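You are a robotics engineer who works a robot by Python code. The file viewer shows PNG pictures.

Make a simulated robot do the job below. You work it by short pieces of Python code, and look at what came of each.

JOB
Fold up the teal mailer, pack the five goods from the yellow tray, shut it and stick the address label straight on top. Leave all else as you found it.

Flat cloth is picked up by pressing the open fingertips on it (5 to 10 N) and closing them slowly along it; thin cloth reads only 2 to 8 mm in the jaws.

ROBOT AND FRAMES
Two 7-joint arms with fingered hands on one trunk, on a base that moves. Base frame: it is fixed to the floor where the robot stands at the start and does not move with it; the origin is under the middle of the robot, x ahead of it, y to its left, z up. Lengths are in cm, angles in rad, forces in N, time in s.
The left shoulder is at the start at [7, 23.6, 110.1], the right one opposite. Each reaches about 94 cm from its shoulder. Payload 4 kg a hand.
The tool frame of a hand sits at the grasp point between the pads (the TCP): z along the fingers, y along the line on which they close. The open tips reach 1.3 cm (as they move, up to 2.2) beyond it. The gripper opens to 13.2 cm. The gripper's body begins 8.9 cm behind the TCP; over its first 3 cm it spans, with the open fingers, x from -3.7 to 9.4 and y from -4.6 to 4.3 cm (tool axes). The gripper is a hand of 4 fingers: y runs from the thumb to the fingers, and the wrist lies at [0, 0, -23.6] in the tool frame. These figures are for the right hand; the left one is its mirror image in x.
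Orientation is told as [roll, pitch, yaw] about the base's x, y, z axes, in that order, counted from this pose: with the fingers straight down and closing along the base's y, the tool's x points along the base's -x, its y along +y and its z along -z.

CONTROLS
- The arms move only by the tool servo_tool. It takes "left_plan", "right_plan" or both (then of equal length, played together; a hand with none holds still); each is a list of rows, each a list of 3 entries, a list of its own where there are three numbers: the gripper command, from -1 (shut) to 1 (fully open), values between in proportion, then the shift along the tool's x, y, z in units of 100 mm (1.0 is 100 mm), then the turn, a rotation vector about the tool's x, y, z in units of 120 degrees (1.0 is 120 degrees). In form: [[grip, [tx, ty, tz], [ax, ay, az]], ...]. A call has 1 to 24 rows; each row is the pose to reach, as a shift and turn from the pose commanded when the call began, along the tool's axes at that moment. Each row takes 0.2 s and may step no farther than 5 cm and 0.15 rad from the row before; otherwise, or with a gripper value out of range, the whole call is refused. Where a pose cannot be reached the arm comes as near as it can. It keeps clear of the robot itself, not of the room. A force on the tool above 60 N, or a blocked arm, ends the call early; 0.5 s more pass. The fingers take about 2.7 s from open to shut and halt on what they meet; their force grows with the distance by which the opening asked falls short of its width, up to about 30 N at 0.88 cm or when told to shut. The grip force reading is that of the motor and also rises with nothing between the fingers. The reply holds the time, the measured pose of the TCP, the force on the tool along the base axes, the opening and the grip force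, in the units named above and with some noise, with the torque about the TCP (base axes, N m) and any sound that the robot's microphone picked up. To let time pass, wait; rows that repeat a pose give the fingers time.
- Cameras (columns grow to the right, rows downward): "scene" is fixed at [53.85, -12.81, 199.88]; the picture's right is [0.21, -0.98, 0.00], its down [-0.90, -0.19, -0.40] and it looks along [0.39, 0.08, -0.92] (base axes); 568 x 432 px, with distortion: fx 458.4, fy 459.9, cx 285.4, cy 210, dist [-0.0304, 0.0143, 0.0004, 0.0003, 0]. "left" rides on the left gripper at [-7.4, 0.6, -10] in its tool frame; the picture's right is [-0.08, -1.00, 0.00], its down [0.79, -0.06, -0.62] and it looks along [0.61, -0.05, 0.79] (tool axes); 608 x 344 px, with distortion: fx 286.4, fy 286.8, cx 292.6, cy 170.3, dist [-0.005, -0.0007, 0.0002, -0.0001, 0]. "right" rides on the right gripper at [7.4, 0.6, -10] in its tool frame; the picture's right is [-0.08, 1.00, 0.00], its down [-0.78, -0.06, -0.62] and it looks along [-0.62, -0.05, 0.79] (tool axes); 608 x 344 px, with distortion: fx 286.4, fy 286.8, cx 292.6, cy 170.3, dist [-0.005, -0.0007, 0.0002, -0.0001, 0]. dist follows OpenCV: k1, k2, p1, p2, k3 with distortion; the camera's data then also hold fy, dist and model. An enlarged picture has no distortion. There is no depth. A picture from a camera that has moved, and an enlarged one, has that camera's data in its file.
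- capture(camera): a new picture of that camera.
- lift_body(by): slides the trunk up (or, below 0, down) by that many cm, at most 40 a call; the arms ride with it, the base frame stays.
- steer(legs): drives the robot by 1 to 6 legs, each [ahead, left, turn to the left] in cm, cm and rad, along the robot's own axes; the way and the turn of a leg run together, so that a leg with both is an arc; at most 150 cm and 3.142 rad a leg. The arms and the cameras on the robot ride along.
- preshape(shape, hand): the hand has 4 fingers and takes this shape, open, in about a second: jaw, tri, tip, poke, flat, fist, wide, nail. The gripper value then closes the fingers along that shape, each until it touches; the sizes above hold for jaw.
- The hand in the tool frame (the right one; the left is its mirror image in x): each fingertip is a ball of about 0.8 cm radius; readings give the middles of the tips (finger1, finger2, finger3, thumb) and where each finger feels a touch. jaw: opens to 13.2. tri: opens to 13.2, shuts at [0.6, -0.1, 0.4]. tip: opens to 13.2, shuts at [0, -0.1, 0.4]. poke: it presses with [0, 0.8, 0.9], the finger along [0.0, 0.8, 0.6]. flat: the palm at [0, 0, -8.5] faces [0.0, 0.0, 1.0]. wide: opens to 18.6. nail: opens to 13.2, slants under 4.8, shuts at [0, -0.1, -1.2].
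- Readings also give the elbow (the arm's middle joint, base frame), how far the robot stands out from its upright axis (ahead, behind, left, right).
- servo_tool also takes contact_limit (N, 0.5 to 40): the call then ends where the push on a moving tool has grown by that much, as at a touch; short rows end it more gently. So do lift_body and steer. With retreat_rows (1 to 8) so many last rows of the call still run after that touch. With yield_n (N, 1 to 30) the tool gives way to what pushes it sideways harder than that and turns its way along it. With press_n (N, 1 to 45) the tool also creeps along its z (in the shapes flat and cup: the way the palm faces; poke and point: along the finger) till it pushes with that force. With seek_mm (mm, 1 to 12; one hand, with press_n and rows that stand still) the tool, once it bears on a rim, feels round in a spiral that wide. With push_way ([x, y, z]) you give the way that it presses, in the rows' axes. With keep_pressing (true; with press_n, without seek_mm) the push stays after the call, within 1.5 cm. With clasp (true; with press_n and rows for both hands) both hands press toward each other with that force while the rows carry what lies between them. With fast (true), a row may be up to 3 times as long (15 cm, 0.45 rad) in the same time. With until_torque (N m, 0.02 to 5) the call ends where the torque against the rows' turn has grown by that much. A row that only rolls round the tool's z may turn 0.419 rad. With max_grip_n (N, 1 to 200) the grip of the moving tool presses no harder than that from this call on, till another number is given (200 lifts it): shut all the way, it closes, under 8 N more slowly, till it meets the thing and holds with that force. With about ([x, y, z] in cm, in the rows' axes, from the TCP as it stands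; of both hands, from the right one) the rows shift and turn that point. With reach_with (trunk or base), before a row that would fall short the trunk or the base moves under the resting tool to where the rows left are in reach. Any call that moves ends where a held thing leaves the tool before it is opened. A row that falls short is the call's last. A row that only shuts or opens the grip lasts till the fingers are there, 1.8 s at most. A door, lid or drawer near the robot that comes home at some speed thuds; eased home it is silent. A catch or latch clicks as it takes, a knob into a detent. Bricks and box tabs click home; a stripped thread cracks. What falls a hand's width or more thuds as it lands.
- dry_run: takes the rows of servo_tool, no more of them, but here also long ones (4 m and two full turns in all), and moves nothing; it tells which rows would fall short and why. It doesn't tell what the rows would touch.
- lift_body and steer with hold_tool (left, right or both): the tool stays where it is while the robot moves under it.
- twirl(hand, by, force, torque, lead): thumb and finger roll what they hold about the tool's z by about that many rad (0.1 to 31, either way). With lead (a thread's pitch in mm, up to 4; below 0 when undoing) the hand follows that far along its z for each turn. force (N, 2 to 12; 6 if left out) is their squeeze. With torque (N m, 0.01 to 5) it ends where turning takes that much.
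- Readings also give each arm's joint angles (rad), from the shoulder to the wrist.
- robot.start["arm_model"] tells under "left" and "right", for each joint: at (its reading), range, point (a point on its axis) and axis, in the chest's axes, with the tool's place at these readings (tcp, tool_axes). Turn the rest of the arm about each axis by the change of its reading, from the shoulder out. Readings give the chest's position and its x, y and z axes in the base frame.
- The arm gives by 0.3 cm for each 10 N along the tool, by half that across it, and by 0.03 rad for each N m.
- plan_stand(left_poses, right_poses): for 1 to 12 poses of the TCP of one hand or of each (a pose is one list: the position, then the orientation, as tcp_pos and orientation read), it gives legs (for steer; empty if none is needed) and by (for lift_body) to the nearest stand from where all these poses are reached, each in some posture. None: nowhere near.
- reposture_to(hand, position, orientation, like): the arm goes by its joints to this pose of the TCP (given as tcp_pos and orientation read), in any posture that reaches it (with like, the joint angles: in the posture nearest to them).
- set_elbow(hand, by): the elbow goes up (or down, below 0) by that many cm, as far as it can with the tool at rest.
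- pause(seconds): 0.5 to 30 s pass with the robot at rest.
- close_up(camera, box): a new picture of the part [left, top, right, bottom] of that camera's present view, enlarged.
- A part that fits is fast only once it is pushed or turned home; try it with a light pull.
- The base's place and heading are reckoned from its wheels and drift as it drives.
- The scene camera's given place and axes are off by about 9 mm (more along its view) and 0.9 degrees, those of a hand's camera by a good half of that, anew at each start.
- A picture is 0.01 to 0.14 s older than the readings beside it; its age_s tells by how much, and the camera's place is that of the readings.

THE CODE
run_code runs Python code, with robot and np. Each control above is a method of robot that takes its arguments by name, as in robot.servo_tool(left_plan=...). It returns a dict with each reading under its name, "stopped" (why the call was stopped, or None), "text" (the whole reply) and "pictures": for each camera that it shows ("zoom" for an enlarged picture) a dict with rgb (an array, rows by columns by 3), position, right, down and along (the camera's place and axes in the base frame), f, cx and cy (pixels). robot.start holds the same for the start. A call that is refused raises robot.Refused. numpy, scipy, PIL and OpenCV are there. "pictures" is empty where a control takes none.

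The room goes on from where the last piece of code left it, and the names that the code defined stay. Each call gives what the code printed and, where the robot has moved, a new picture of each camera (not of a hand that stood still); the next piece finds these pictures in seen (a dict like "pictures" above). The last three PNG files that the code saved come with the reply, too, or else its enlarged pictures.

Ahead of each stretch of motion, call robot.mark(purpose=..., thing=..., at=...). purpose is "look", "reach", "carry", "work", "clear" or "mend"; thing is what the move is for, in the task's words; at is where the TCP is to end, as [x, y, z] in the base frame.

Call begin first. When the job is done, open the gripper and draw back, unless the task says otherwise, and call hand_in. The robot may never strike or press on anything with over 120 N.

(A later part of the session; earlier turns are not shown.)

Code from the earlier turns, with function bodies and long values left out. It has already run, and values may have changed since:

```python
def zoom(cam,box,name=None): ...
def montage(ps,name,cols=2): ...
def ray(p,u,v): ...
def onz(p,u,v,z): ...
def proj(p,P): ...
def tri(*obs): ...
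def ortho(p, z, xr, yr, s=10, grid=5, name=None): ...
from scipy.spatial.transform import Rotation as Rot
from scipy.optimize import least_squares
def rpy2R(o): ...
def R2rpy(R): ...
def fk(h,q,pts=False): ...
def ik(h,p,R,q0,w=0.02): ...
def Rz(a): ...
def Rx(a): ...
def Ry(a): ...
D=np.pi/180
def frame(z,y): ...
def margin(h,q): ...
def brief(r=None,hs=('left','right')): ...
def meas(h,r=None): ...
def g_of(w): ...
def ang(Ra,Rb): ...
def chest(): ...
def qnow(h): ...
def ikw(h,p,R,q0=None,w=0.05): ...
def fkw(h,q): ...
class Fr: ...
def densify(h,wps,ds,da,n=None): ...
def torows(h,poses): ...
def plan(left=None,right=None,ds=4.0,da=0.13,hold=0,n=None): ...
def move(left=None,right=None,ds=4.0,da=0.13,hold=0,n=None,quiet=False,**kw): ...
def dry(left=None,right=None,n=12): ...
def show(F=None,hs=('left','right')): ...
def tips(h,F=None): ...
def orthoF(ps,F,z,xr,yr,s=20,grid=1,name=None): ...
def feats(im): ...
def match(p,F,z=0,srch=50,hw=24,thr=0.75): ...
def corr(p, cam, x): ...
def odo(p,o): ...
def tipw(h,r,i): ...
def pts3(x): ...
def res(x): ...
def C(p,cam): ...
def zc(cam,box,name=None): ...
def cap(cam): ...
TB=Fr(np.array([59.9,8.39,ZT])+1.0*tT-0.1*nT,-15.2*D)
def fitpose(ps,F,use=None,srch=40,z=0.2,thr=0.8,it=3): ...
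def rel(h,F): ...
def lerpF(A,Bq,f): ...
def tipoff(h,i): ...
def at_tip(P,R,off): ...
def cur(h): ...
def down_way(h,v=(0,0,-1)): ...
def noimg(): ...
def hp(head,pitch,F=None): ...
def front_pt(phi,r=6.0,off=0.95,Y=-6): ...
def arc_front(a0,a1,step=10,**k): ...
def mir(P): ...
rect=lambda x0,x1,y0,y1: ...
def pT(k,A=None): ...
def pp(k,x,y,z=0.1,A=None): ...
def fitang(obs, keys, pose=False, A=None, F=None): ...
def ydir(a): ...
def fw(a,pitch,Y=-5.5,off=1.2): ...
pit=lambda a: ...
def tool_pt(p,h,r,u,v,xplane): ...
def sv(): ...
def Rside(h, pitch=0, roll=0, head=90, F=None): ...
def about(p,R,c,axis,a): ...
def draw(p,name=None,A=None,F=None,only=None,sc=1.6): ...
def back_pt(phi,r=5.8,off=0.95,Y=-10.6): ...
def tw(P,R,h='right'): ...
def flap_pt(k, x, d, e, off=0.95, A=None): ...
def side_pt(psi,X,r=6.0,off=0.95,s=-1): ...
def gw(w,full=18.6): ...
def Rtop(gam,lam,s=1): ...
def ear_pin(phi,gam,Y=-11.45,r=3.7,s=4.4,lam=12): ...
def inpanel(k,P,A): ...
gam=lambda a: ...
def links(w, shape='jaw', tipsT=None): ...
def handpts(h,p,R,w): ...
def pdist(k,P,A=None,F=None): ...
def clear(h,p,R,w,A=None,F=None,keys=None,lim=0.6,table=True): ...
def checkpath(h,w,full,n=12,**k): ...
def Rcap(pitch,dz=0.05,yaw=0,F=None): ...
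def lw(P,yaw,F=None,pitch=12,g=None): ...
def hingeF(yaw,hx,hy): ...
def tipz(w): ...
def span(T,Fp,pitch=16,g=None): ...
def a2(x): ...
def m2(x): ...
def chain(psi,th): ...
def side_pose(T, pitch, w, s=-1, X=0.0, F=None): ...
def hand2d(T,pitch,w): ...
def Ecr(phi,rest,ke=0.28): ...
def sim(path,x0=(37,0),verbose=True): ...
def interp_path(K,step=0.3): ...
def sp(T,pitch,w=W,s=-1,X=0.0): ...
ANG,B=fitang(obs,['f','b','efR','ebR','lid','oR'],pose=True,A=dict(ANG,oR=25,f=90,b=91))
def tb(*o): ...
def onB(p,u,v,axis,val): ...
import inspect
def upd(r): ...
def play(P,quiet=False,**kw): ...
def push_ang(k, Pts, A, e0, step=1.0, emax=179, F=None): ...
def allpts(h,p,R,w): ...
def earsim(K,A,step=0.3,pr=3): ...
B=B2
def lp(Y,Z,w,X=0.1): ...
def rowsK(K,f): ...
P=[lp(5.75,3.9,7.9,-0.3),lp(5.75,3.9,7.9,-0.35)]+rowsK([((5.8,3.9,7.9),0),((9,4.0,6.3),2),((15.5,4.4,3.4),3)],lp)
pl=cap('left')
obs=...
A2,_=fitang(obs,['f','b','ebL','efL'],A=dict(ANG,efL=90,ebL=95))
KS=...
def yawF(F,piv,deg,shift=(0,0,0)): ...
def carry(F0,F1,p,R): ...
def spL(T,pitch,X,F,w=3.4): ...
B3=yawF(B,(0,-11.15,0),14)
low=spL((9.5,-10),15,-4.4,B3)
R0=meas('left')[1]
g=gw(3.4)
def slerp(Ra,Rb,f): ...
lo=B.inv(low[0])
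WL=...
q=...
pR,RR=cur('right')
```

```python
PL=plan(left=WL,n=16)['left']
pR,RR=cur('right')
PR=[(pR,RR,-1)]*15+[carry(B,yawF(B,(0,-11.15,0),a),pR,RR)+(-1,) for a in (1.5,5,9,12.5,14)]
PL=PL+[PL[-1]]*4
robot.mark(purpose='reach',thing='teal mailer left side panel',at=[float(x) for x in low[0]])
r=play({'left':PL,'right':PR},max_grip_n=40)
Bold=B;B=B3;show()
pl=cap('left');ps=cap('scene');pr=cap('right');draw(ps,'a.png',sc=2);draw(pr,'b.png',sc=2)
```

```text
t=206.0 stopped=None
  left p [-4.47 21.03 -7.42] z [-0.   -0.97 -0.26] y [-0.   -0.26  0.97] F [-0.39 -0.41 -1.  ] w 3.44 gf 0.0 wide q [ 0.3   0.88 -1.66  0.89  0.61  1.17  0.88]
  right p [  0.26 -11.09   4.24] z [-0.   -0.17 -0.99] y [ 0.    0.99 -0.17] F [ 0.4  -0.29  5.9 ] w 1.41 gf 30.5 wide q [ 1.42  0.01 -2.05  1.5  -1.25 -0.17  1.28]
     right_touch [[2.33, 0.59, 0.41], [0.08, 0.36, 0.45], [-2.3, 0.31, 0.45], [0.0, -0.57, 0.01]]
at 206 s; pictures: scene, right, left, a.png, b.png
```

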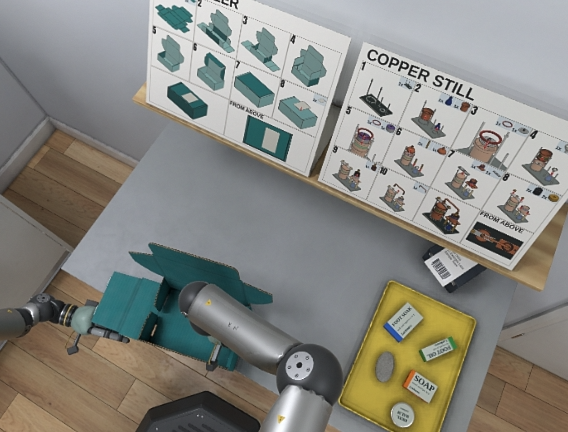

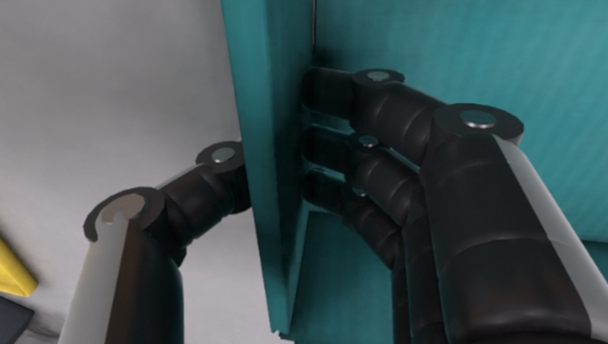

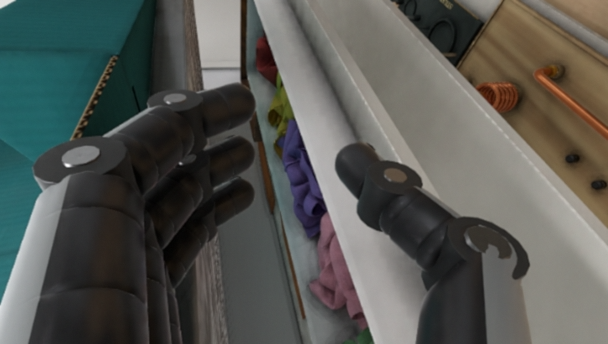

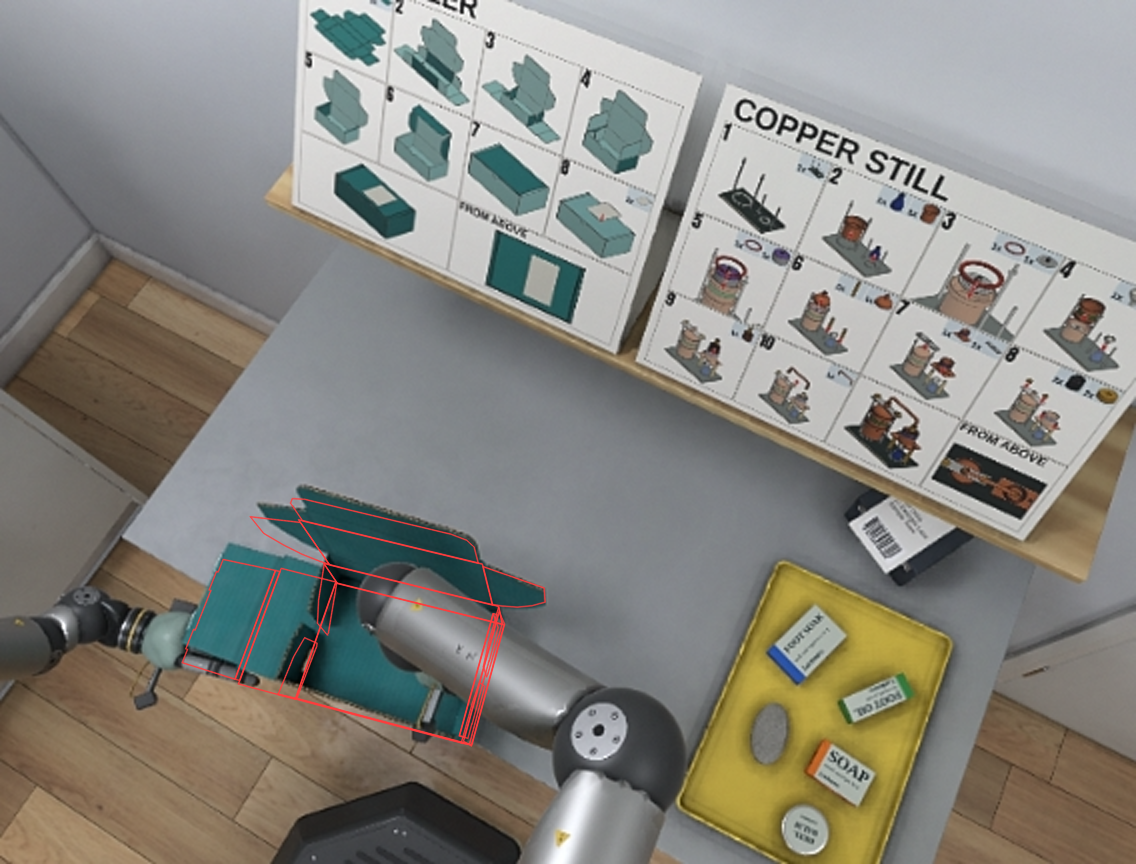

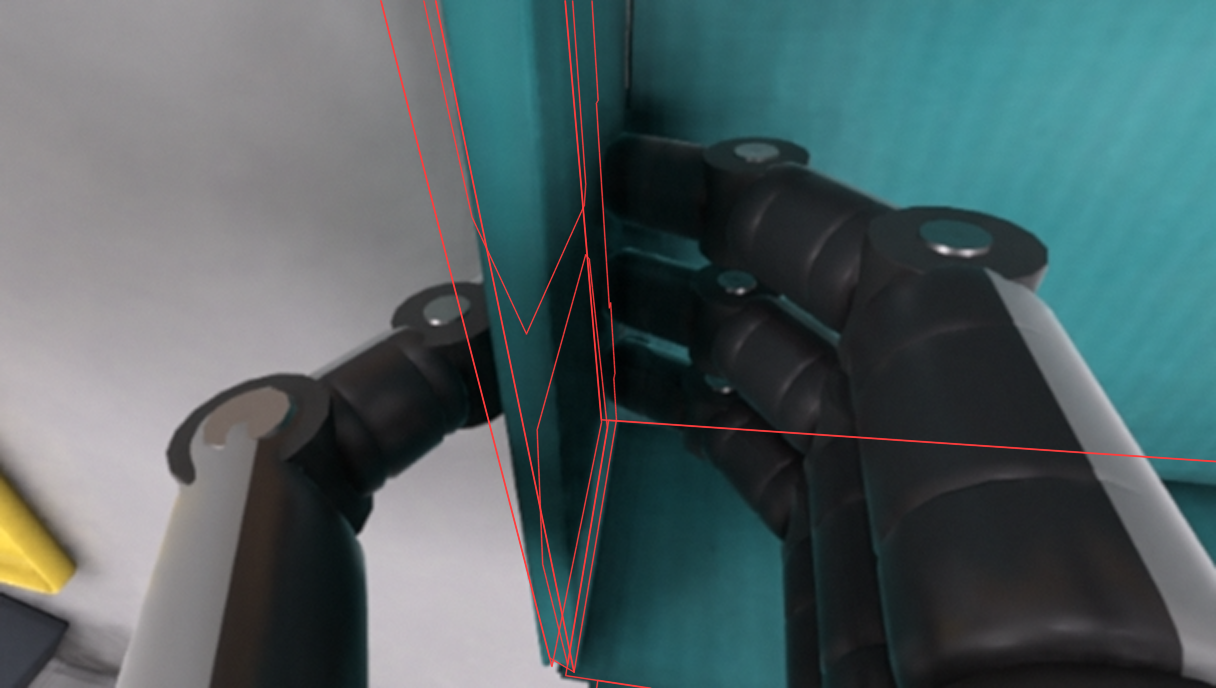

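```python
z1=zc('scene',[70,225,290,390],'a.png')
draw(pl,'b.png',sc=2)
print(z1['rgb'].shape)
```

```text
(434, 568, 3)
at 206 s; pictures: a.png, b.png
```

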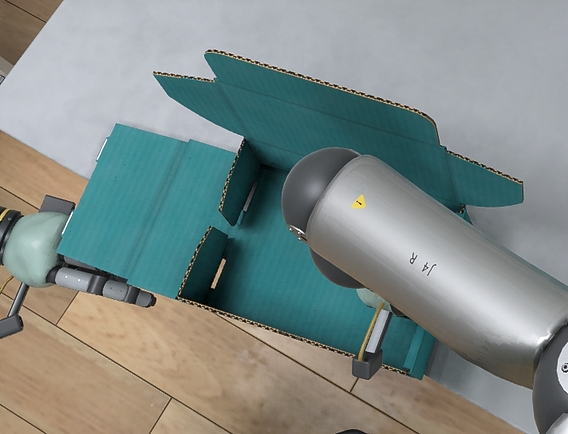

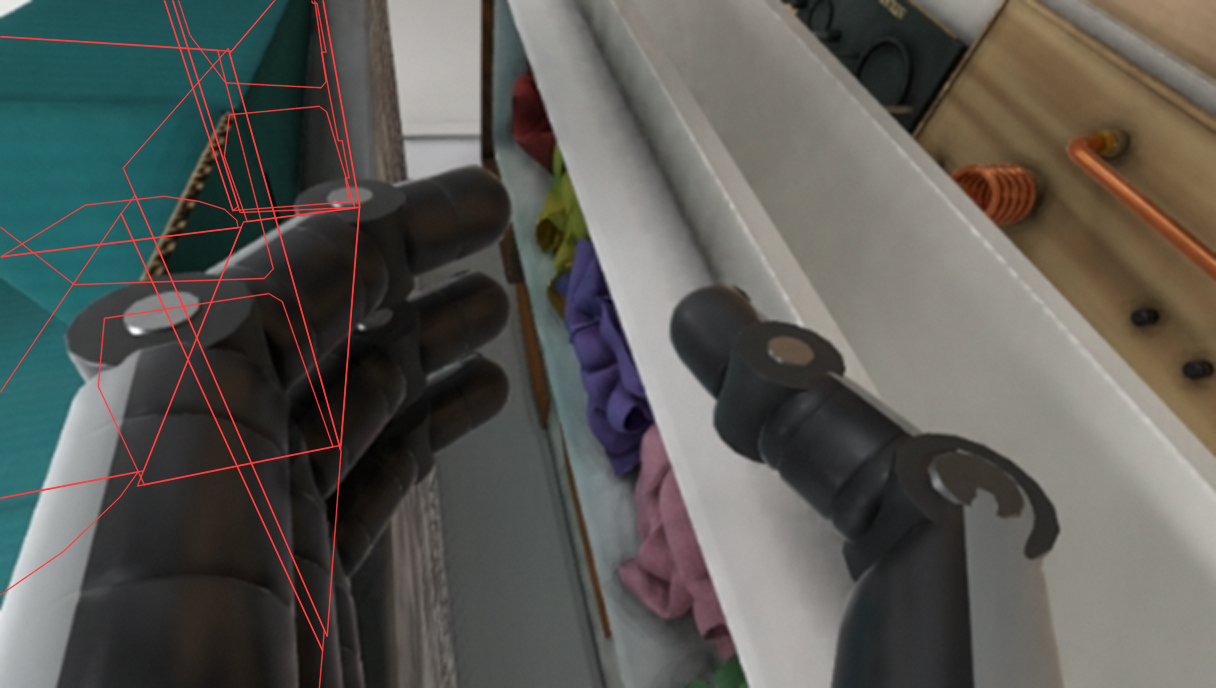

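```python
obs=[(z1,'iL',7.07,27.82,116,123),(z1,'iL',-7.07,27.82,57,253),(z1,'oL',7.8,19.62,191,140),(z1,'f',-15.42,11.5,178,297),(z1,'f',-15.42,-11.5,418,378),(z1,'b',15.5,11.5,244,137),(z1,'dL',27.4,17.6,154,72),(z1,'dR',27.4,-17.6,523,182),(pl,'oL',-7.8,11.75,114,57)]
A2,B4=fitang(obs,['f','b','lid','oL'],pose=True)
print(B4.inv(meas('right')[0]),B4.inv(meas('left')[0]))
draw(z1,'a.png',A2,B4,sc=2)
```

```text
{'f': np.float64(87.7), 'b': np.float64(86.0), 'lid': np.float64(-1.6), 'oL': np.float64(2.5)} res cm [ 0.05 -0.    0.   -0.02  0.03 -0.14  0.11  0.27 -0.87 -0.5   0.15  0.06  0.03  0.11  0.16 -0.04  0.67 -0.28] (array([4.93, 6.8 , 0.  ]), np.float64(11.530452689245987))
[  0.01 -11.19   4.24] [-6.3  20.67 -7.42]
at 206 s; pictures: a.png
```

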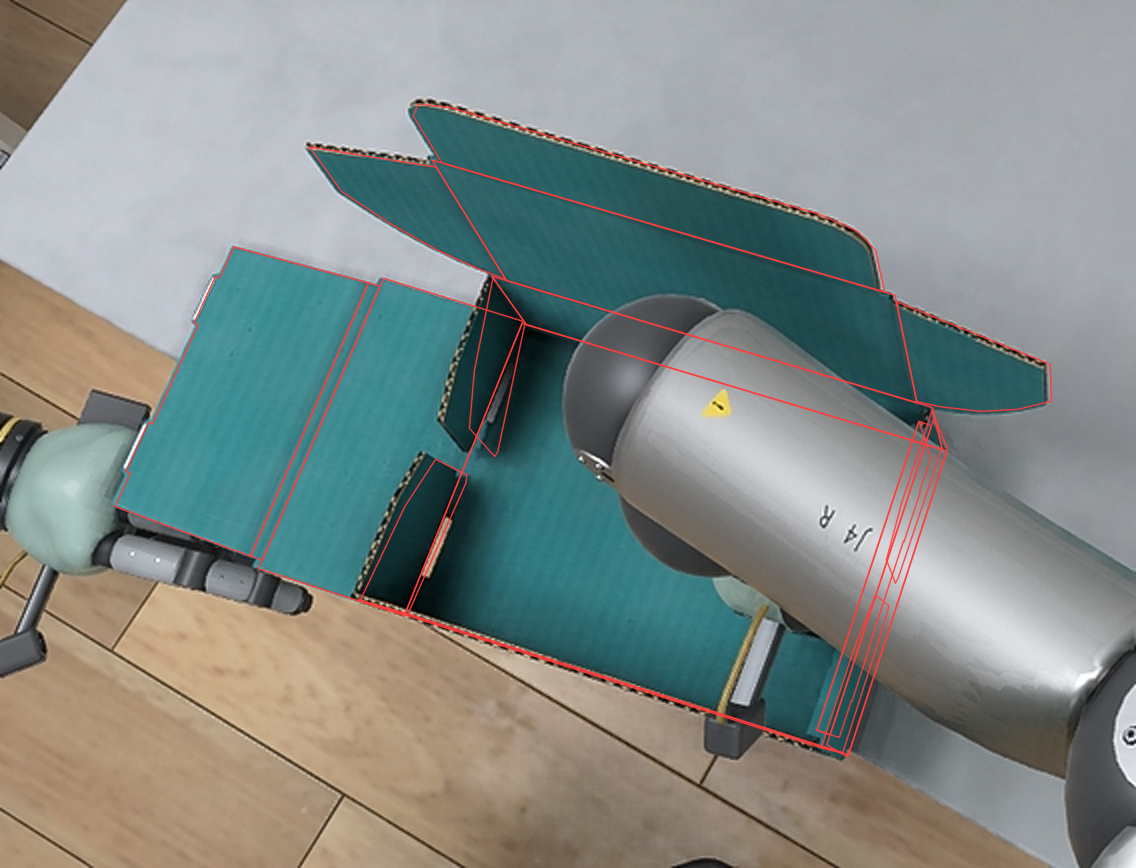

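```python
B=B4;ANG.update(A2);ANG.update(efL=89,ebL=90)
WL=[spL((9.3,-3),15,-5.7,B),spL((8.5,2.8),15,-5.4,B),spL((7.5,5.2),15,-3.4,B),spL((5,6),13,-1.0,B),spL((3.0,6),13,0,B),spL((1.6,6),14,0,B)]
checkpath('left',WL,18.6,n=16,lim=0.9,keys=['f','b','efL','ebL','dL','lid'])
pR,RR=cur('right');pR2=pR+[0,0,-0.4]
PL=plan(left=WL,n=18)['left'];PR=[(pR+(pR2-pR)*min(1,(i+1)/2),RR,-1) for i in range(18)]
robot.mark(purpose='work',thing='teal mailer left side wall',at=[float(x) for x in WL[-1][0]])
r=play({'left':PL,'right':PR});show()
pl=cap('left');ps=cap('scene');A3=dict(ANG,oL=87,sL=12,iL=12);draw(pl,'a.png',A3,sc=2);z1=zc('scene',[70,225,290,390]);draw(z1,'b.png',A3,sc=2)
```

```text
[-6.18 20.71 -5.96] []
[-6.06 20.75 -4.49] []
[-5.93 20.79 -3.03] []
[-5.81 20.83 -1.57] []
[-5.69 20.85 -0.1 ] []
[-5.62 20.65  1.35] []
[-5.54 20.45  2.8 ] []
[-5.47 20.25  4.26] []
[-5.3  20.02  5.67] []
[-4.4  19.57  6.74] []
[-3.5  19.12  7.82] []
[-2.51 18.18  8.24] []
[-1.5  17.16  8.58] []
[-0.67 16.    8.75] []
[-0.01 14.68  8.75] []
[ 0.   13.22  8.75] []
  >> heard: click, click
t=210.1 stopped=None
  left p [ 0.   13.22  8.83] z [-0.   -0.97 -0.24] y [-0.   -0.24  0.97] F [0.38 1.83 0.3 ] w 3.42 gf 0.0 wide q [ 0.89  1.2  -1.99  1.58  0.31  0.88  0.81]
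     left_touch [None, [0.03, 2.39, 1.48], None, None]
  right p [ -0.07 -11.22   4.04] z [ 0.01 -0.16 -0.99] y [-0.04  0.99 -0.16] F [ 0.78 -1.25 11.6 ] w 1.44 gf 30.0 wide q [ 1.42  0.01 -2.05  1.5  -1.24 -0.17  1.28]
     right_touch [[2.45, 0.57, 0.48], [-0.01, 0.4, 0.44], [-2.25, 0.27, 0.34], [0.02, -0.82, -0.03]]
at 210 s; pictures: scene, left, a.png, b.png
```

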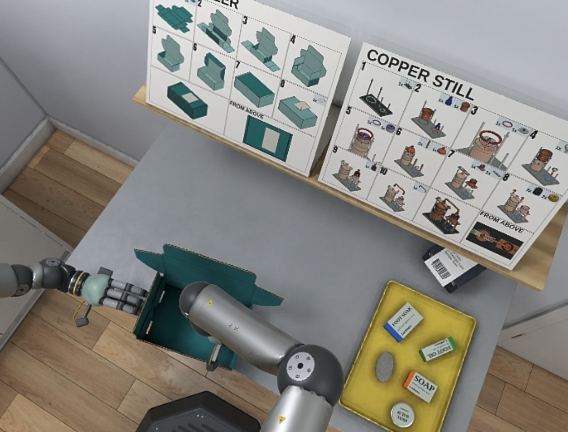

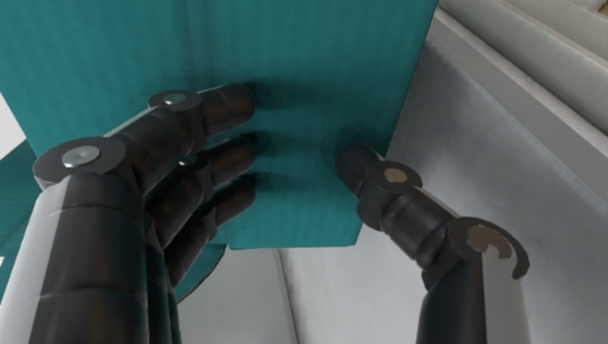

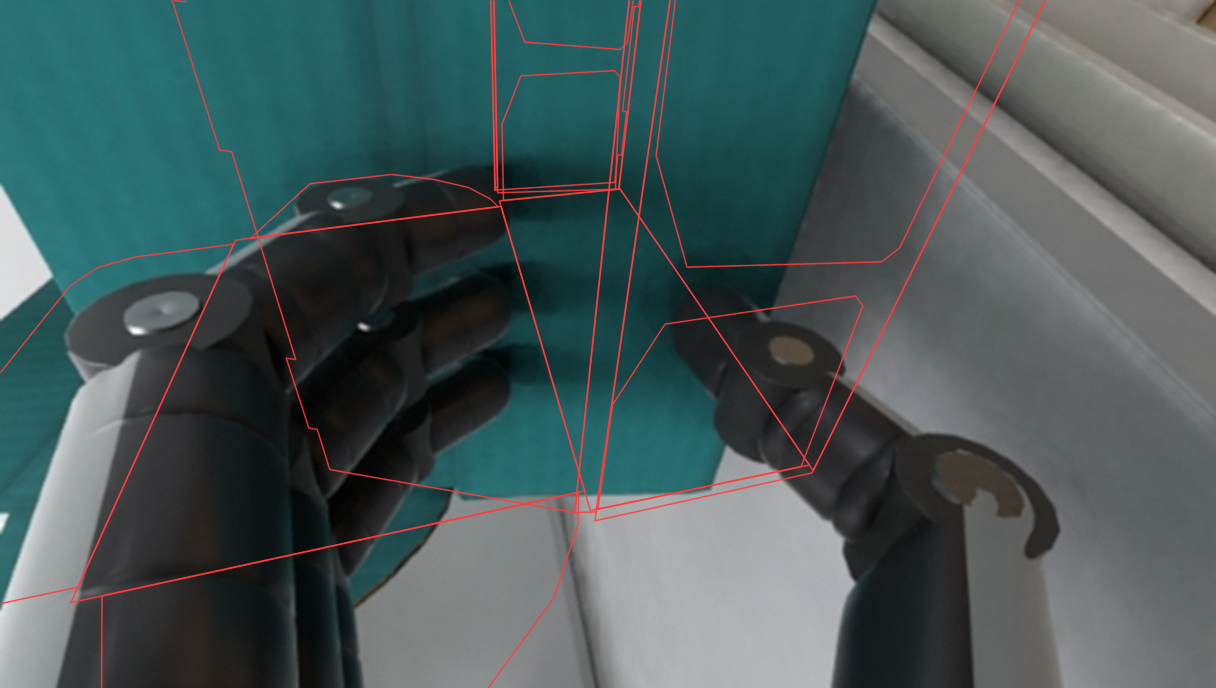

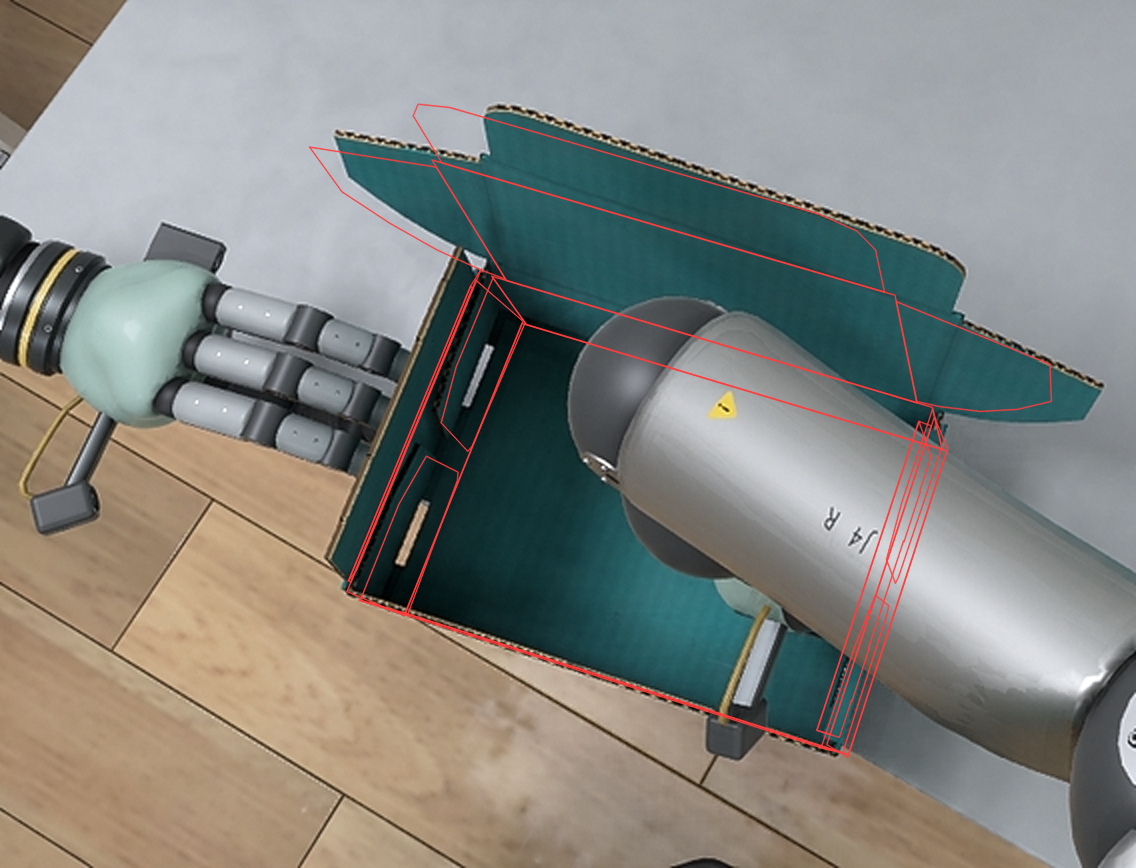

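```python
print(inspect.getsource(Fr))
class Fr6:
    def __init__(s,o,R): s.o=np.array(o,float);s.R=np.array(R);s.a=np.arctan2(R[1,0],R[0,0])
    def p(s,*a):
        v=np.array(a[0] if len(a)==1 else a,float);return v@s.R.T+s.o
    def inv(s,P): return (np.array(P,float)-s.o)@s.R
def fit6(obs,keys,A=None,F=None):
    A=dict(A or ANG);F=F or B;n=len(keys)
    def un(x):
        a=dict(A);a.update(zip(keys,x[:n]));return a,Fr6(F.p(x[n],x[n+1],x[n+2]),F.R@Rot.from_rotvec(x[n+3:]*D).as_matrix())
    x0=np.array([A[k] for k in keys]+[0]*6,float)
    def f(x):
        a,Fq=un(x);return np.concatenate([(proj(p,Fq.p(pp(k,X,Y,0.1,a)))[0]-(u,v))/p['f']*np.linalg.norm(Fq.p(pp(k,X,Y,0.1,a))-p['position']) for p,k,X,Y,u,v in obs]+[1e-3*(x-x0)])
    s=least_squares(f,x0);a,Fq=un(s.x);print({k:round(float(a[k]),1) for k in keys},'pose',s.x[n:].round(2),'res',s.fun[:2*len(obs)].round(2));return a,Fq
obs=[(z1,'dL',27.4,17.6,168.5,66),(z1,'dR',27.4,-17.6,551.5,193),(z1,'lid',29.8,10.72,239,79),(z1,'lid',29.8,-10.72,480,158.5),(z1,'f',-15.42,-11.5,418,377),(z1,'f',-15.42,11.5,176,296),(z1,'base',4.1,11.15,238.5,188),(z1,'base',-4.1,11.15,206.5,266.5),(pl,'oL',7.8,11.75,356,244),(pl,'oL',7.8,19.62,231,249),(z1,'iL',-7.07,27.82,164,279),(z1,'iL',7.07,27.82,228,125)]
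A3,F6=fit6(obs,['f','b','lid','oL','sL'],A=dict(ANG,oL=80,sL=5,iL=0))
print(F6.inv(meas('right')[0]),tips('left',F6),B.inv(F6.p(0,-11.75,0)),B.inv(F6.p(0,11.75,0)))
draw(z1,'a.png',A3,F6,sc=2);draw(pl,'b.png',A3,F6,sc=2);pr=cap('right');draw(pr,'c.png',A3,F6,sc=2)
```

```text
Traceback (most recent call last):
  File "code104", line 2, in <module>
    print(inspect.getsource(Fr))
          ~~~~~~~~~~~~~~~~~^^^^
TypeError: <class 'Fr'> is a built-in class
at 210 s; pictures: none, as the robot has not moved
```

```python
class Fr6:
    def __init__(s,o,R): s.o=np.array(o,float);s.R=np.array(R);s.a=np.arctan2(R[1,0],R[0,0])
    def p(s,*a):
        v=np.array(a[0] if len(a)==1 else a,float);return v@s.R.T+s.o
    def inv(s,P): return (np.array(P,float)-s.o)@s.R
def fit6(obs,keys,A=None,F=None):
    A=dict(A or ANG);F=F or B;n=len(keys)
    def un(x):
        a=dict(A);a.update(zip(keys,x[:n]));return a,Fr6(F.p(x[n],x[n+1],x[n+2]),F.R@Rot.from_rotvec(x[n+3:]*D).as_matrix())
    x0=np.array([A[k] for k in keys]+[0]*6,float)
    def f(x):
        a,Fq=un(x);return np.concatenate([(proj(p,Fq.p(pp(k,X,Y,0.1,a)))[0]-(u,v))/p['f']*np.linalg.norm(Fq.p(pp(k,X,Y,0.1,a))-p['position']) for p,k,X,Y,u,v in obs]+[1e-3*(x-x0)])
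    s=least_squares(f,x0);a,Fq=un(s.x);print({k:round(float(a[k]),1) for k in keys},'pose',s.x[n:].round(2),'res',s.fun[:2*len(obs)].round(2));return a,Fq
obs=[(z1,'dL',27.4,17.6,168.5,66),(z1,'dR',27.4,-17.6,551.5,193),(z1,'lid',29.8,10.72,239,79),(z1,'lid',29.8,-10.72,480,158.5),(z1,'f',-15.42,-11.5,418,377),(z1,'f',-15.42,11.5,176,296),(z1,'base',4.1,11.15,238.5,188),(z1,'base',-4.1,11.15,206.5,266.5),(pl,'oL',7.8,11.75,356,244),(pl,'oL',7.8,19.62,231,249),(z1,'iL',-7.07,27.82,164,279),(z1,'iL',7.07,27.82,228,125)]
A3,F6=fit6(obs,['f','b','lid','oL','sL'],A=dict(ANG,oL=80,sL=5,iL=0))
print(F6.inv(meas('right')[0]),tips('left',F6),B.inv(F6.p(0,-11.75,0)),B.inv(F6.p(0,11.75,0)))
draw(z1,'a.png',A3,F6,sc=2);draw(pl,'b.png',A3,F6,sc=2);pr=cap('right');draw(pr,'c.png',A3,F6,sc=2)
```

```text
{'f': 89.3, 'b': 88.8, 'lid': -7.1, 'oL': 90.0, 'sL': 2.3} pose [-0.23  0.42  2.11  8.99  0.08 -0.09] res [-0.12 -0.03  0.   -0.03  0.18  0.07 -0.    0.02 -0.18 -0.15 -0.06  0.07  0.14  0.04  0.09  0.16 -0.04  0.12  0.    0.   -0.07  0.08  0.08 -0.11]
[  0.17 -11.2    3.72] [[-2.11 12.9   7.08]
 [ 0.23 12.99  7.04]
 [ 2.49 13.    7.08]
 [ 0.26 13.61  1.97]] [ -0.25 -11.18   0.28] [-0.21 12.03  3.95]
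at 210 s; pictures: a.png, b.png, c.png
```

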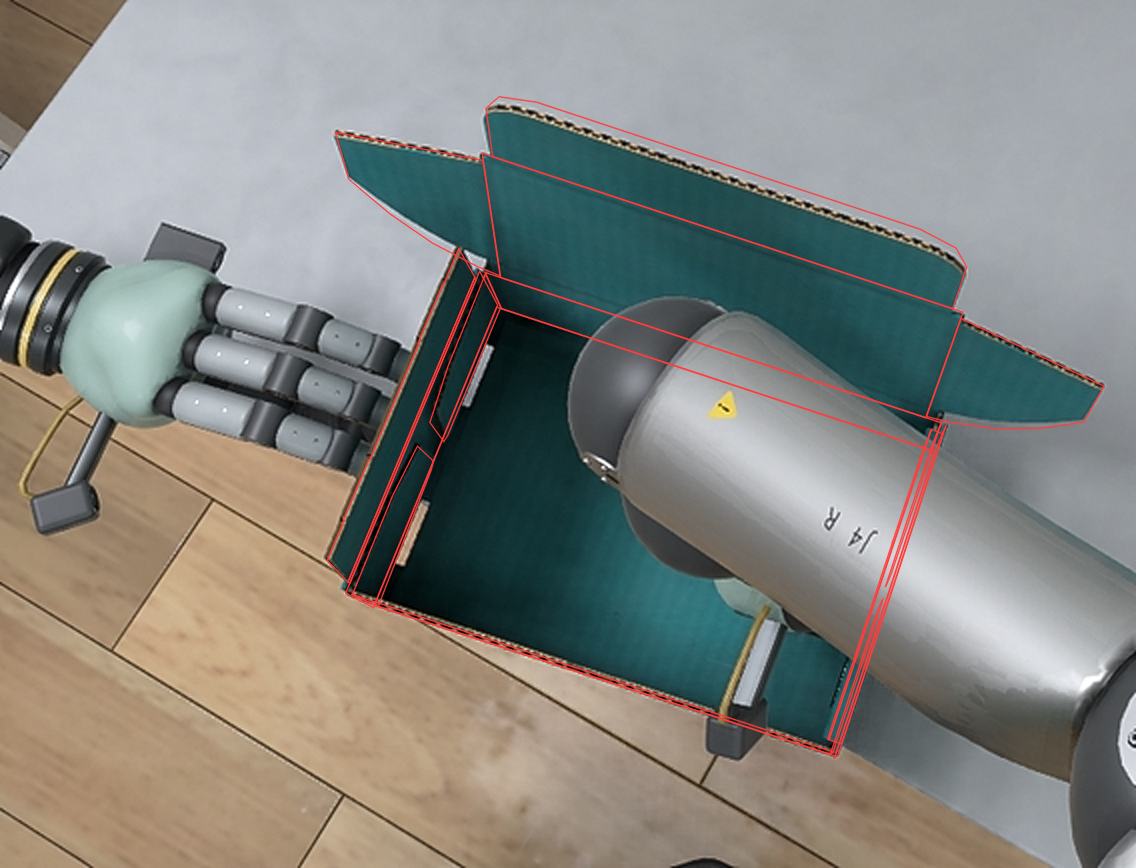

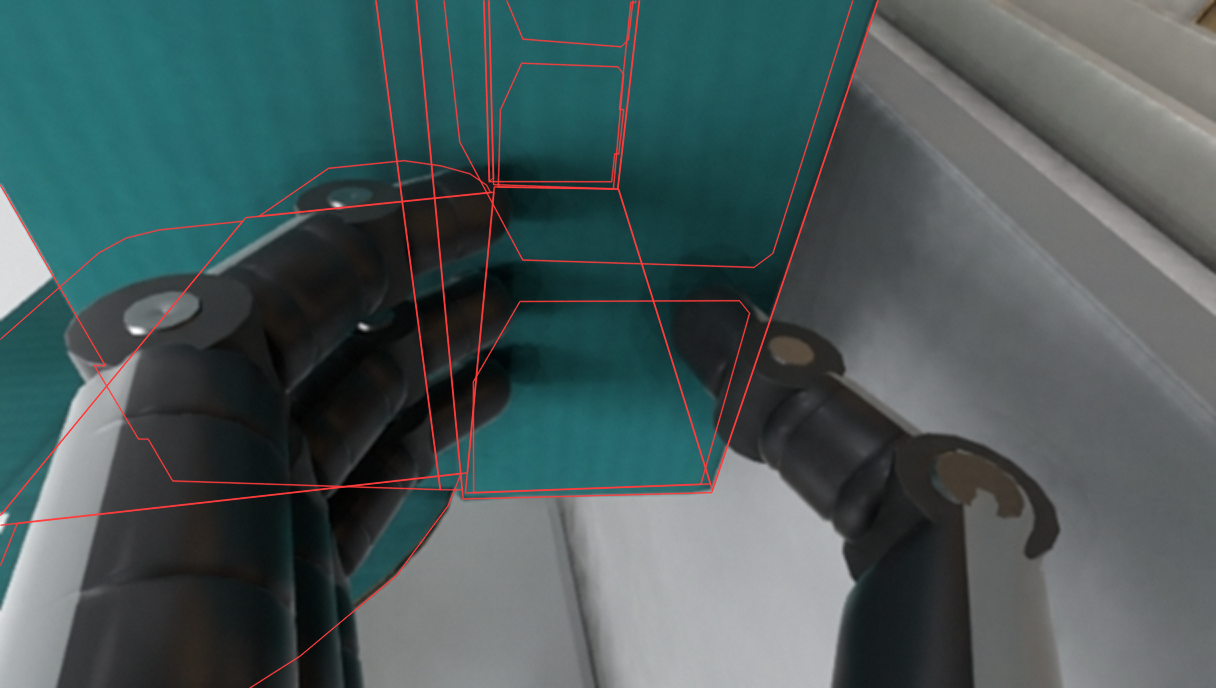

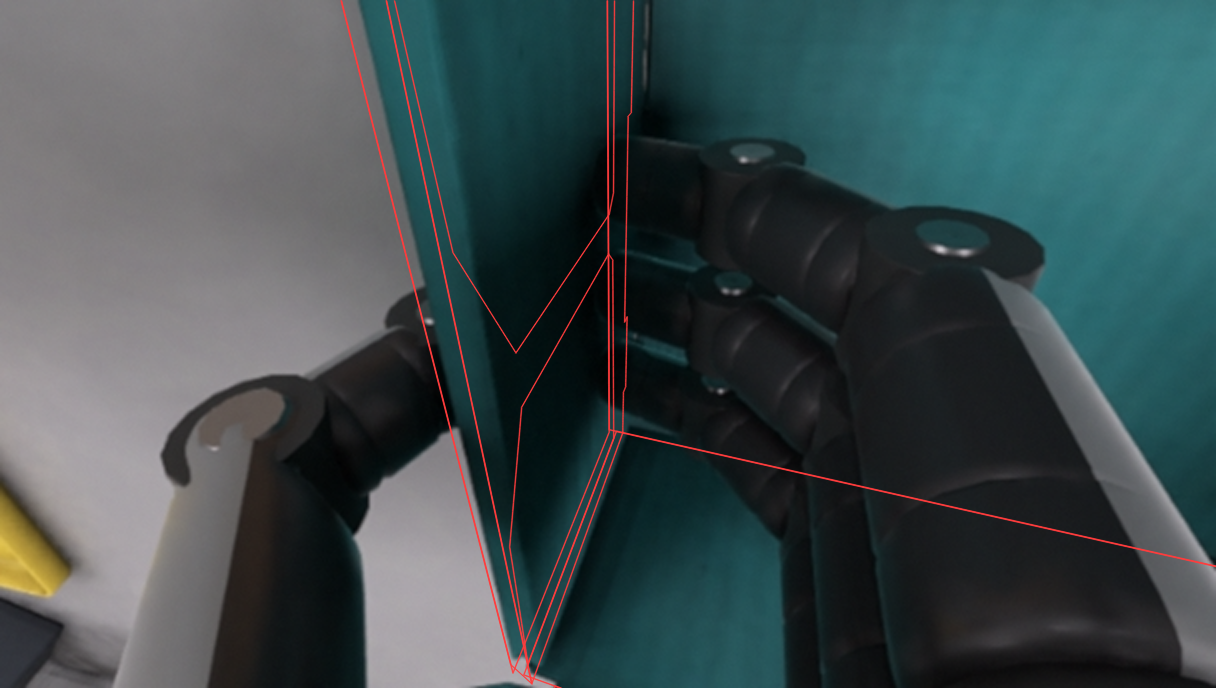

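```python
print(tips('right'))
def rp(Yt,Zt,roll,w,X=-0.1):
    R=B.R@np.c_[[-1,0,0],[0,1,0],[0,0,-1]]@Rot.from_rotvec([roll,0,0]).as_matrix()
    return (B.p(X,Yt,Zt)-R@links(w)[0][0][0],R,gw(w))
t0=tips('right')[3]
PR=rowsK([((t0[1],t0[2],0.16,1.5),0),((t0[1]-0.05,4.3,0.13,4.0),3),((t0[1]-0.1,3.7,0.11,6.5),3),((-13.05,1.95,0.1,6.5),5)],rp)
Ff=Fr(B.p(-0.25,0.55,0),B.a)
print([Ff.inv(handpts('right',*PR[-1][:2],6.5)[k][0][0]) for k in ('thumb','f2')],clear('right',*PR[-1][:2],6.5,ANG,Ff))
pL,RL=cur('left');PL=[(pL+B.R@np.array([-0.2,0.9,0])*np.clip((i-4)/6,0,1),RL,gw(3.4)) for i in range(11)]
robot.mark(purpose='mend',thing='teal mailer floor',at=[float(x) for x in PR[-1][0]])
r=play({'left':PL,'right':PR});show();print(tips('right'))
pl=cap('left');draw(pl,'a.png',dict(ANG,oL=89,sL=10,iL=10),Ff,sc=2)
```

```text
[[ -2.33 -10.34   3.62]
 [ -0.16 -10.34   3.69]
 [  2.14 -10.3    3.71]
 [ -0.01 -12.63   4.05]]
[array([  0.15, -13.6 ,   1.95]), array([ 0.15, -5.44,  1.13])] ['thumb[10]-oR 0.2', 'thumb[10]-sR 0.2', 'thumb[11]-iR 0.6', 'f1[0]-base 0.1', 'f1[0]-table 0.3', 'f2[0]-base 0.1', 'f2[0]-table 0.3', 'f3[0]-base 0.1', 'f3[0]-table 0.3']
t=212.7 stopped=None
  left p [-0.19 14.28  8.87] z [-0.   -0.97 -0.24] y [ 0.   -0.24  0.97] F [-0.32  3.49 -0.2 ] w 3.41 gf 0.2 wide q [ 0.92  1.21 -2.04  1.58  0.35  0.9   0.83]
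     left_touch [[-2.33, 2.27, 1.36], [0.03, 2.36, 1.38], None, None]
  right p [ 0.09 -8.89  2.11] z [-0.  -0.1 -1. ] y [ 0.   1.  -0.1] F [-0.43 -2.63  6.1 ] w 6.55 gf 0.1 wide q [ 1.37  0.   -2.03  1.45 -1.19 -0.17  1.28]
     right_touch [[2.06, 4.29, 1.58], [-0.19, 4.18, 1.49], [-2.43, 4.13, 1.55], None]
[[ -2.2   -4.81   1.09]
 [  0.09  -4.87   1.24]
 [  2.45  -4.96   1.2 ]
 [  0.01 -13.1    2.1 ]]
at 213 s; pictures: scene, right, left, a.png
```

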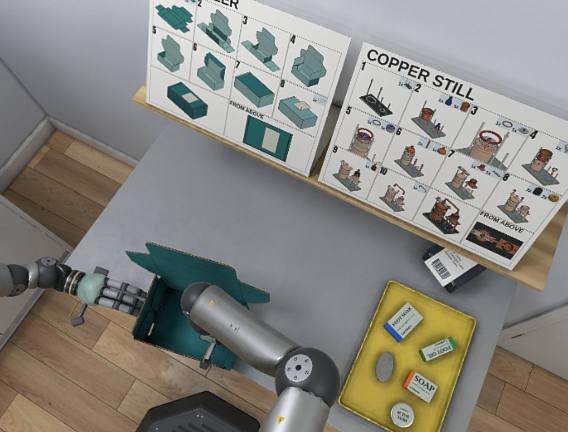

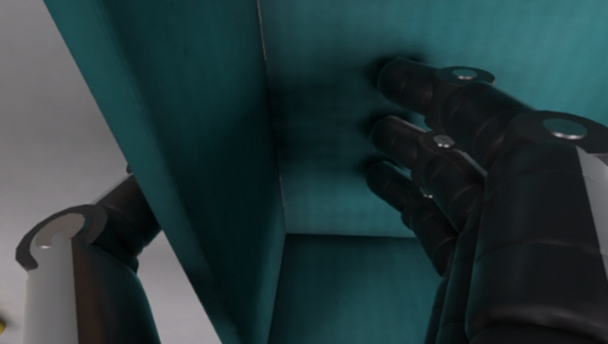

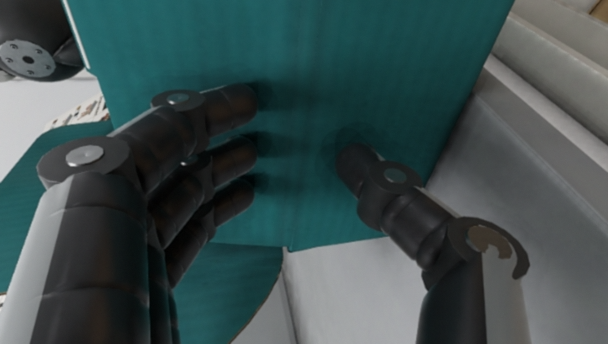

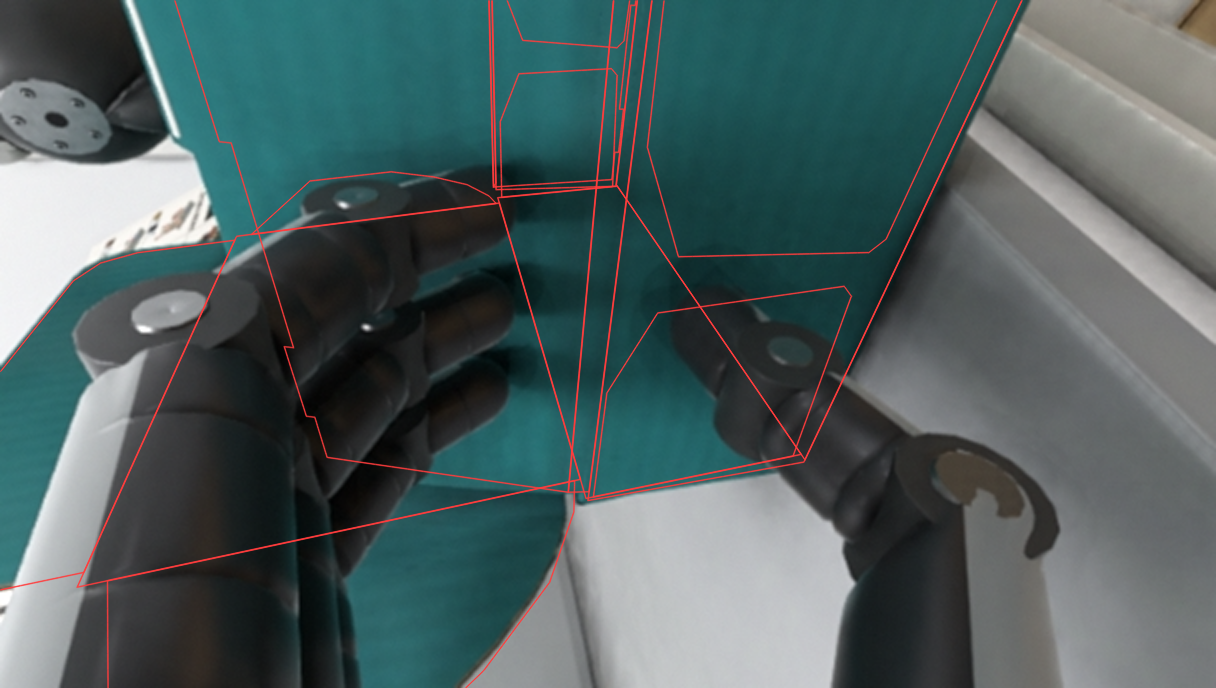

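```python
robot.mark(purpose='work',thing='teal mailer floor',at=[float(x) for x in meas('right')[0]])
r=upd(robot.servo_tool(right_plan=[[gw(6.5),[0,0,0],[0,0,0]]]*3,press_n=20,keep_pressing=True));show();print(tips('right'))
B=Ff;ANG.update(oL=89,sL=6,iL=6,f=88,b=86)
pl=cap('left');pr=cap('right');z1=zc('scene',[100,225,290,390]);draw(pl,'a.png',sc=2);draw(pr,'b.png',sc=2);draw(z1,'c.png',sc=2)
```

```text
t=213.7 stopped=None
  left p [-0.21 14.3   8.85] z [-0.   -0.97 -0.24] y [ 0.   -0.24  0.97] F [-0.66  2.46  0.5 ] w 3.49 gf 0.1 wide q [ 0.92  1.21 -2.04  1.57  0.35  0.9   0.83]
     left_touch [None, [0.13, 2.45, 1.51], None, None]
  right p [-0.13 -8.89  2.02] z [-0.   -0.08 -1.  ] y [ 0.    1.   -0.08] F [-1.21 -1.48 17.3 ] w 6.44 gf 0.0 wide q [ 1.36  0.01 -2.02  1.45 -1.17 -0.18  1.27]
     right_touch [[2.11, 4.06, 1.37], [-0.13, 4.13, 1.34], [-2.46, 3.98, 1.37], None]
[[ -2.39  -4.93   1.23]
 [ -0.17  -5.02   1.18]
 [  2.16  -4.98   1.16]
 [ -0.2  -13.1    1.94]]
at 214 s; pictures: scene, a.png, b.png, c.png
```

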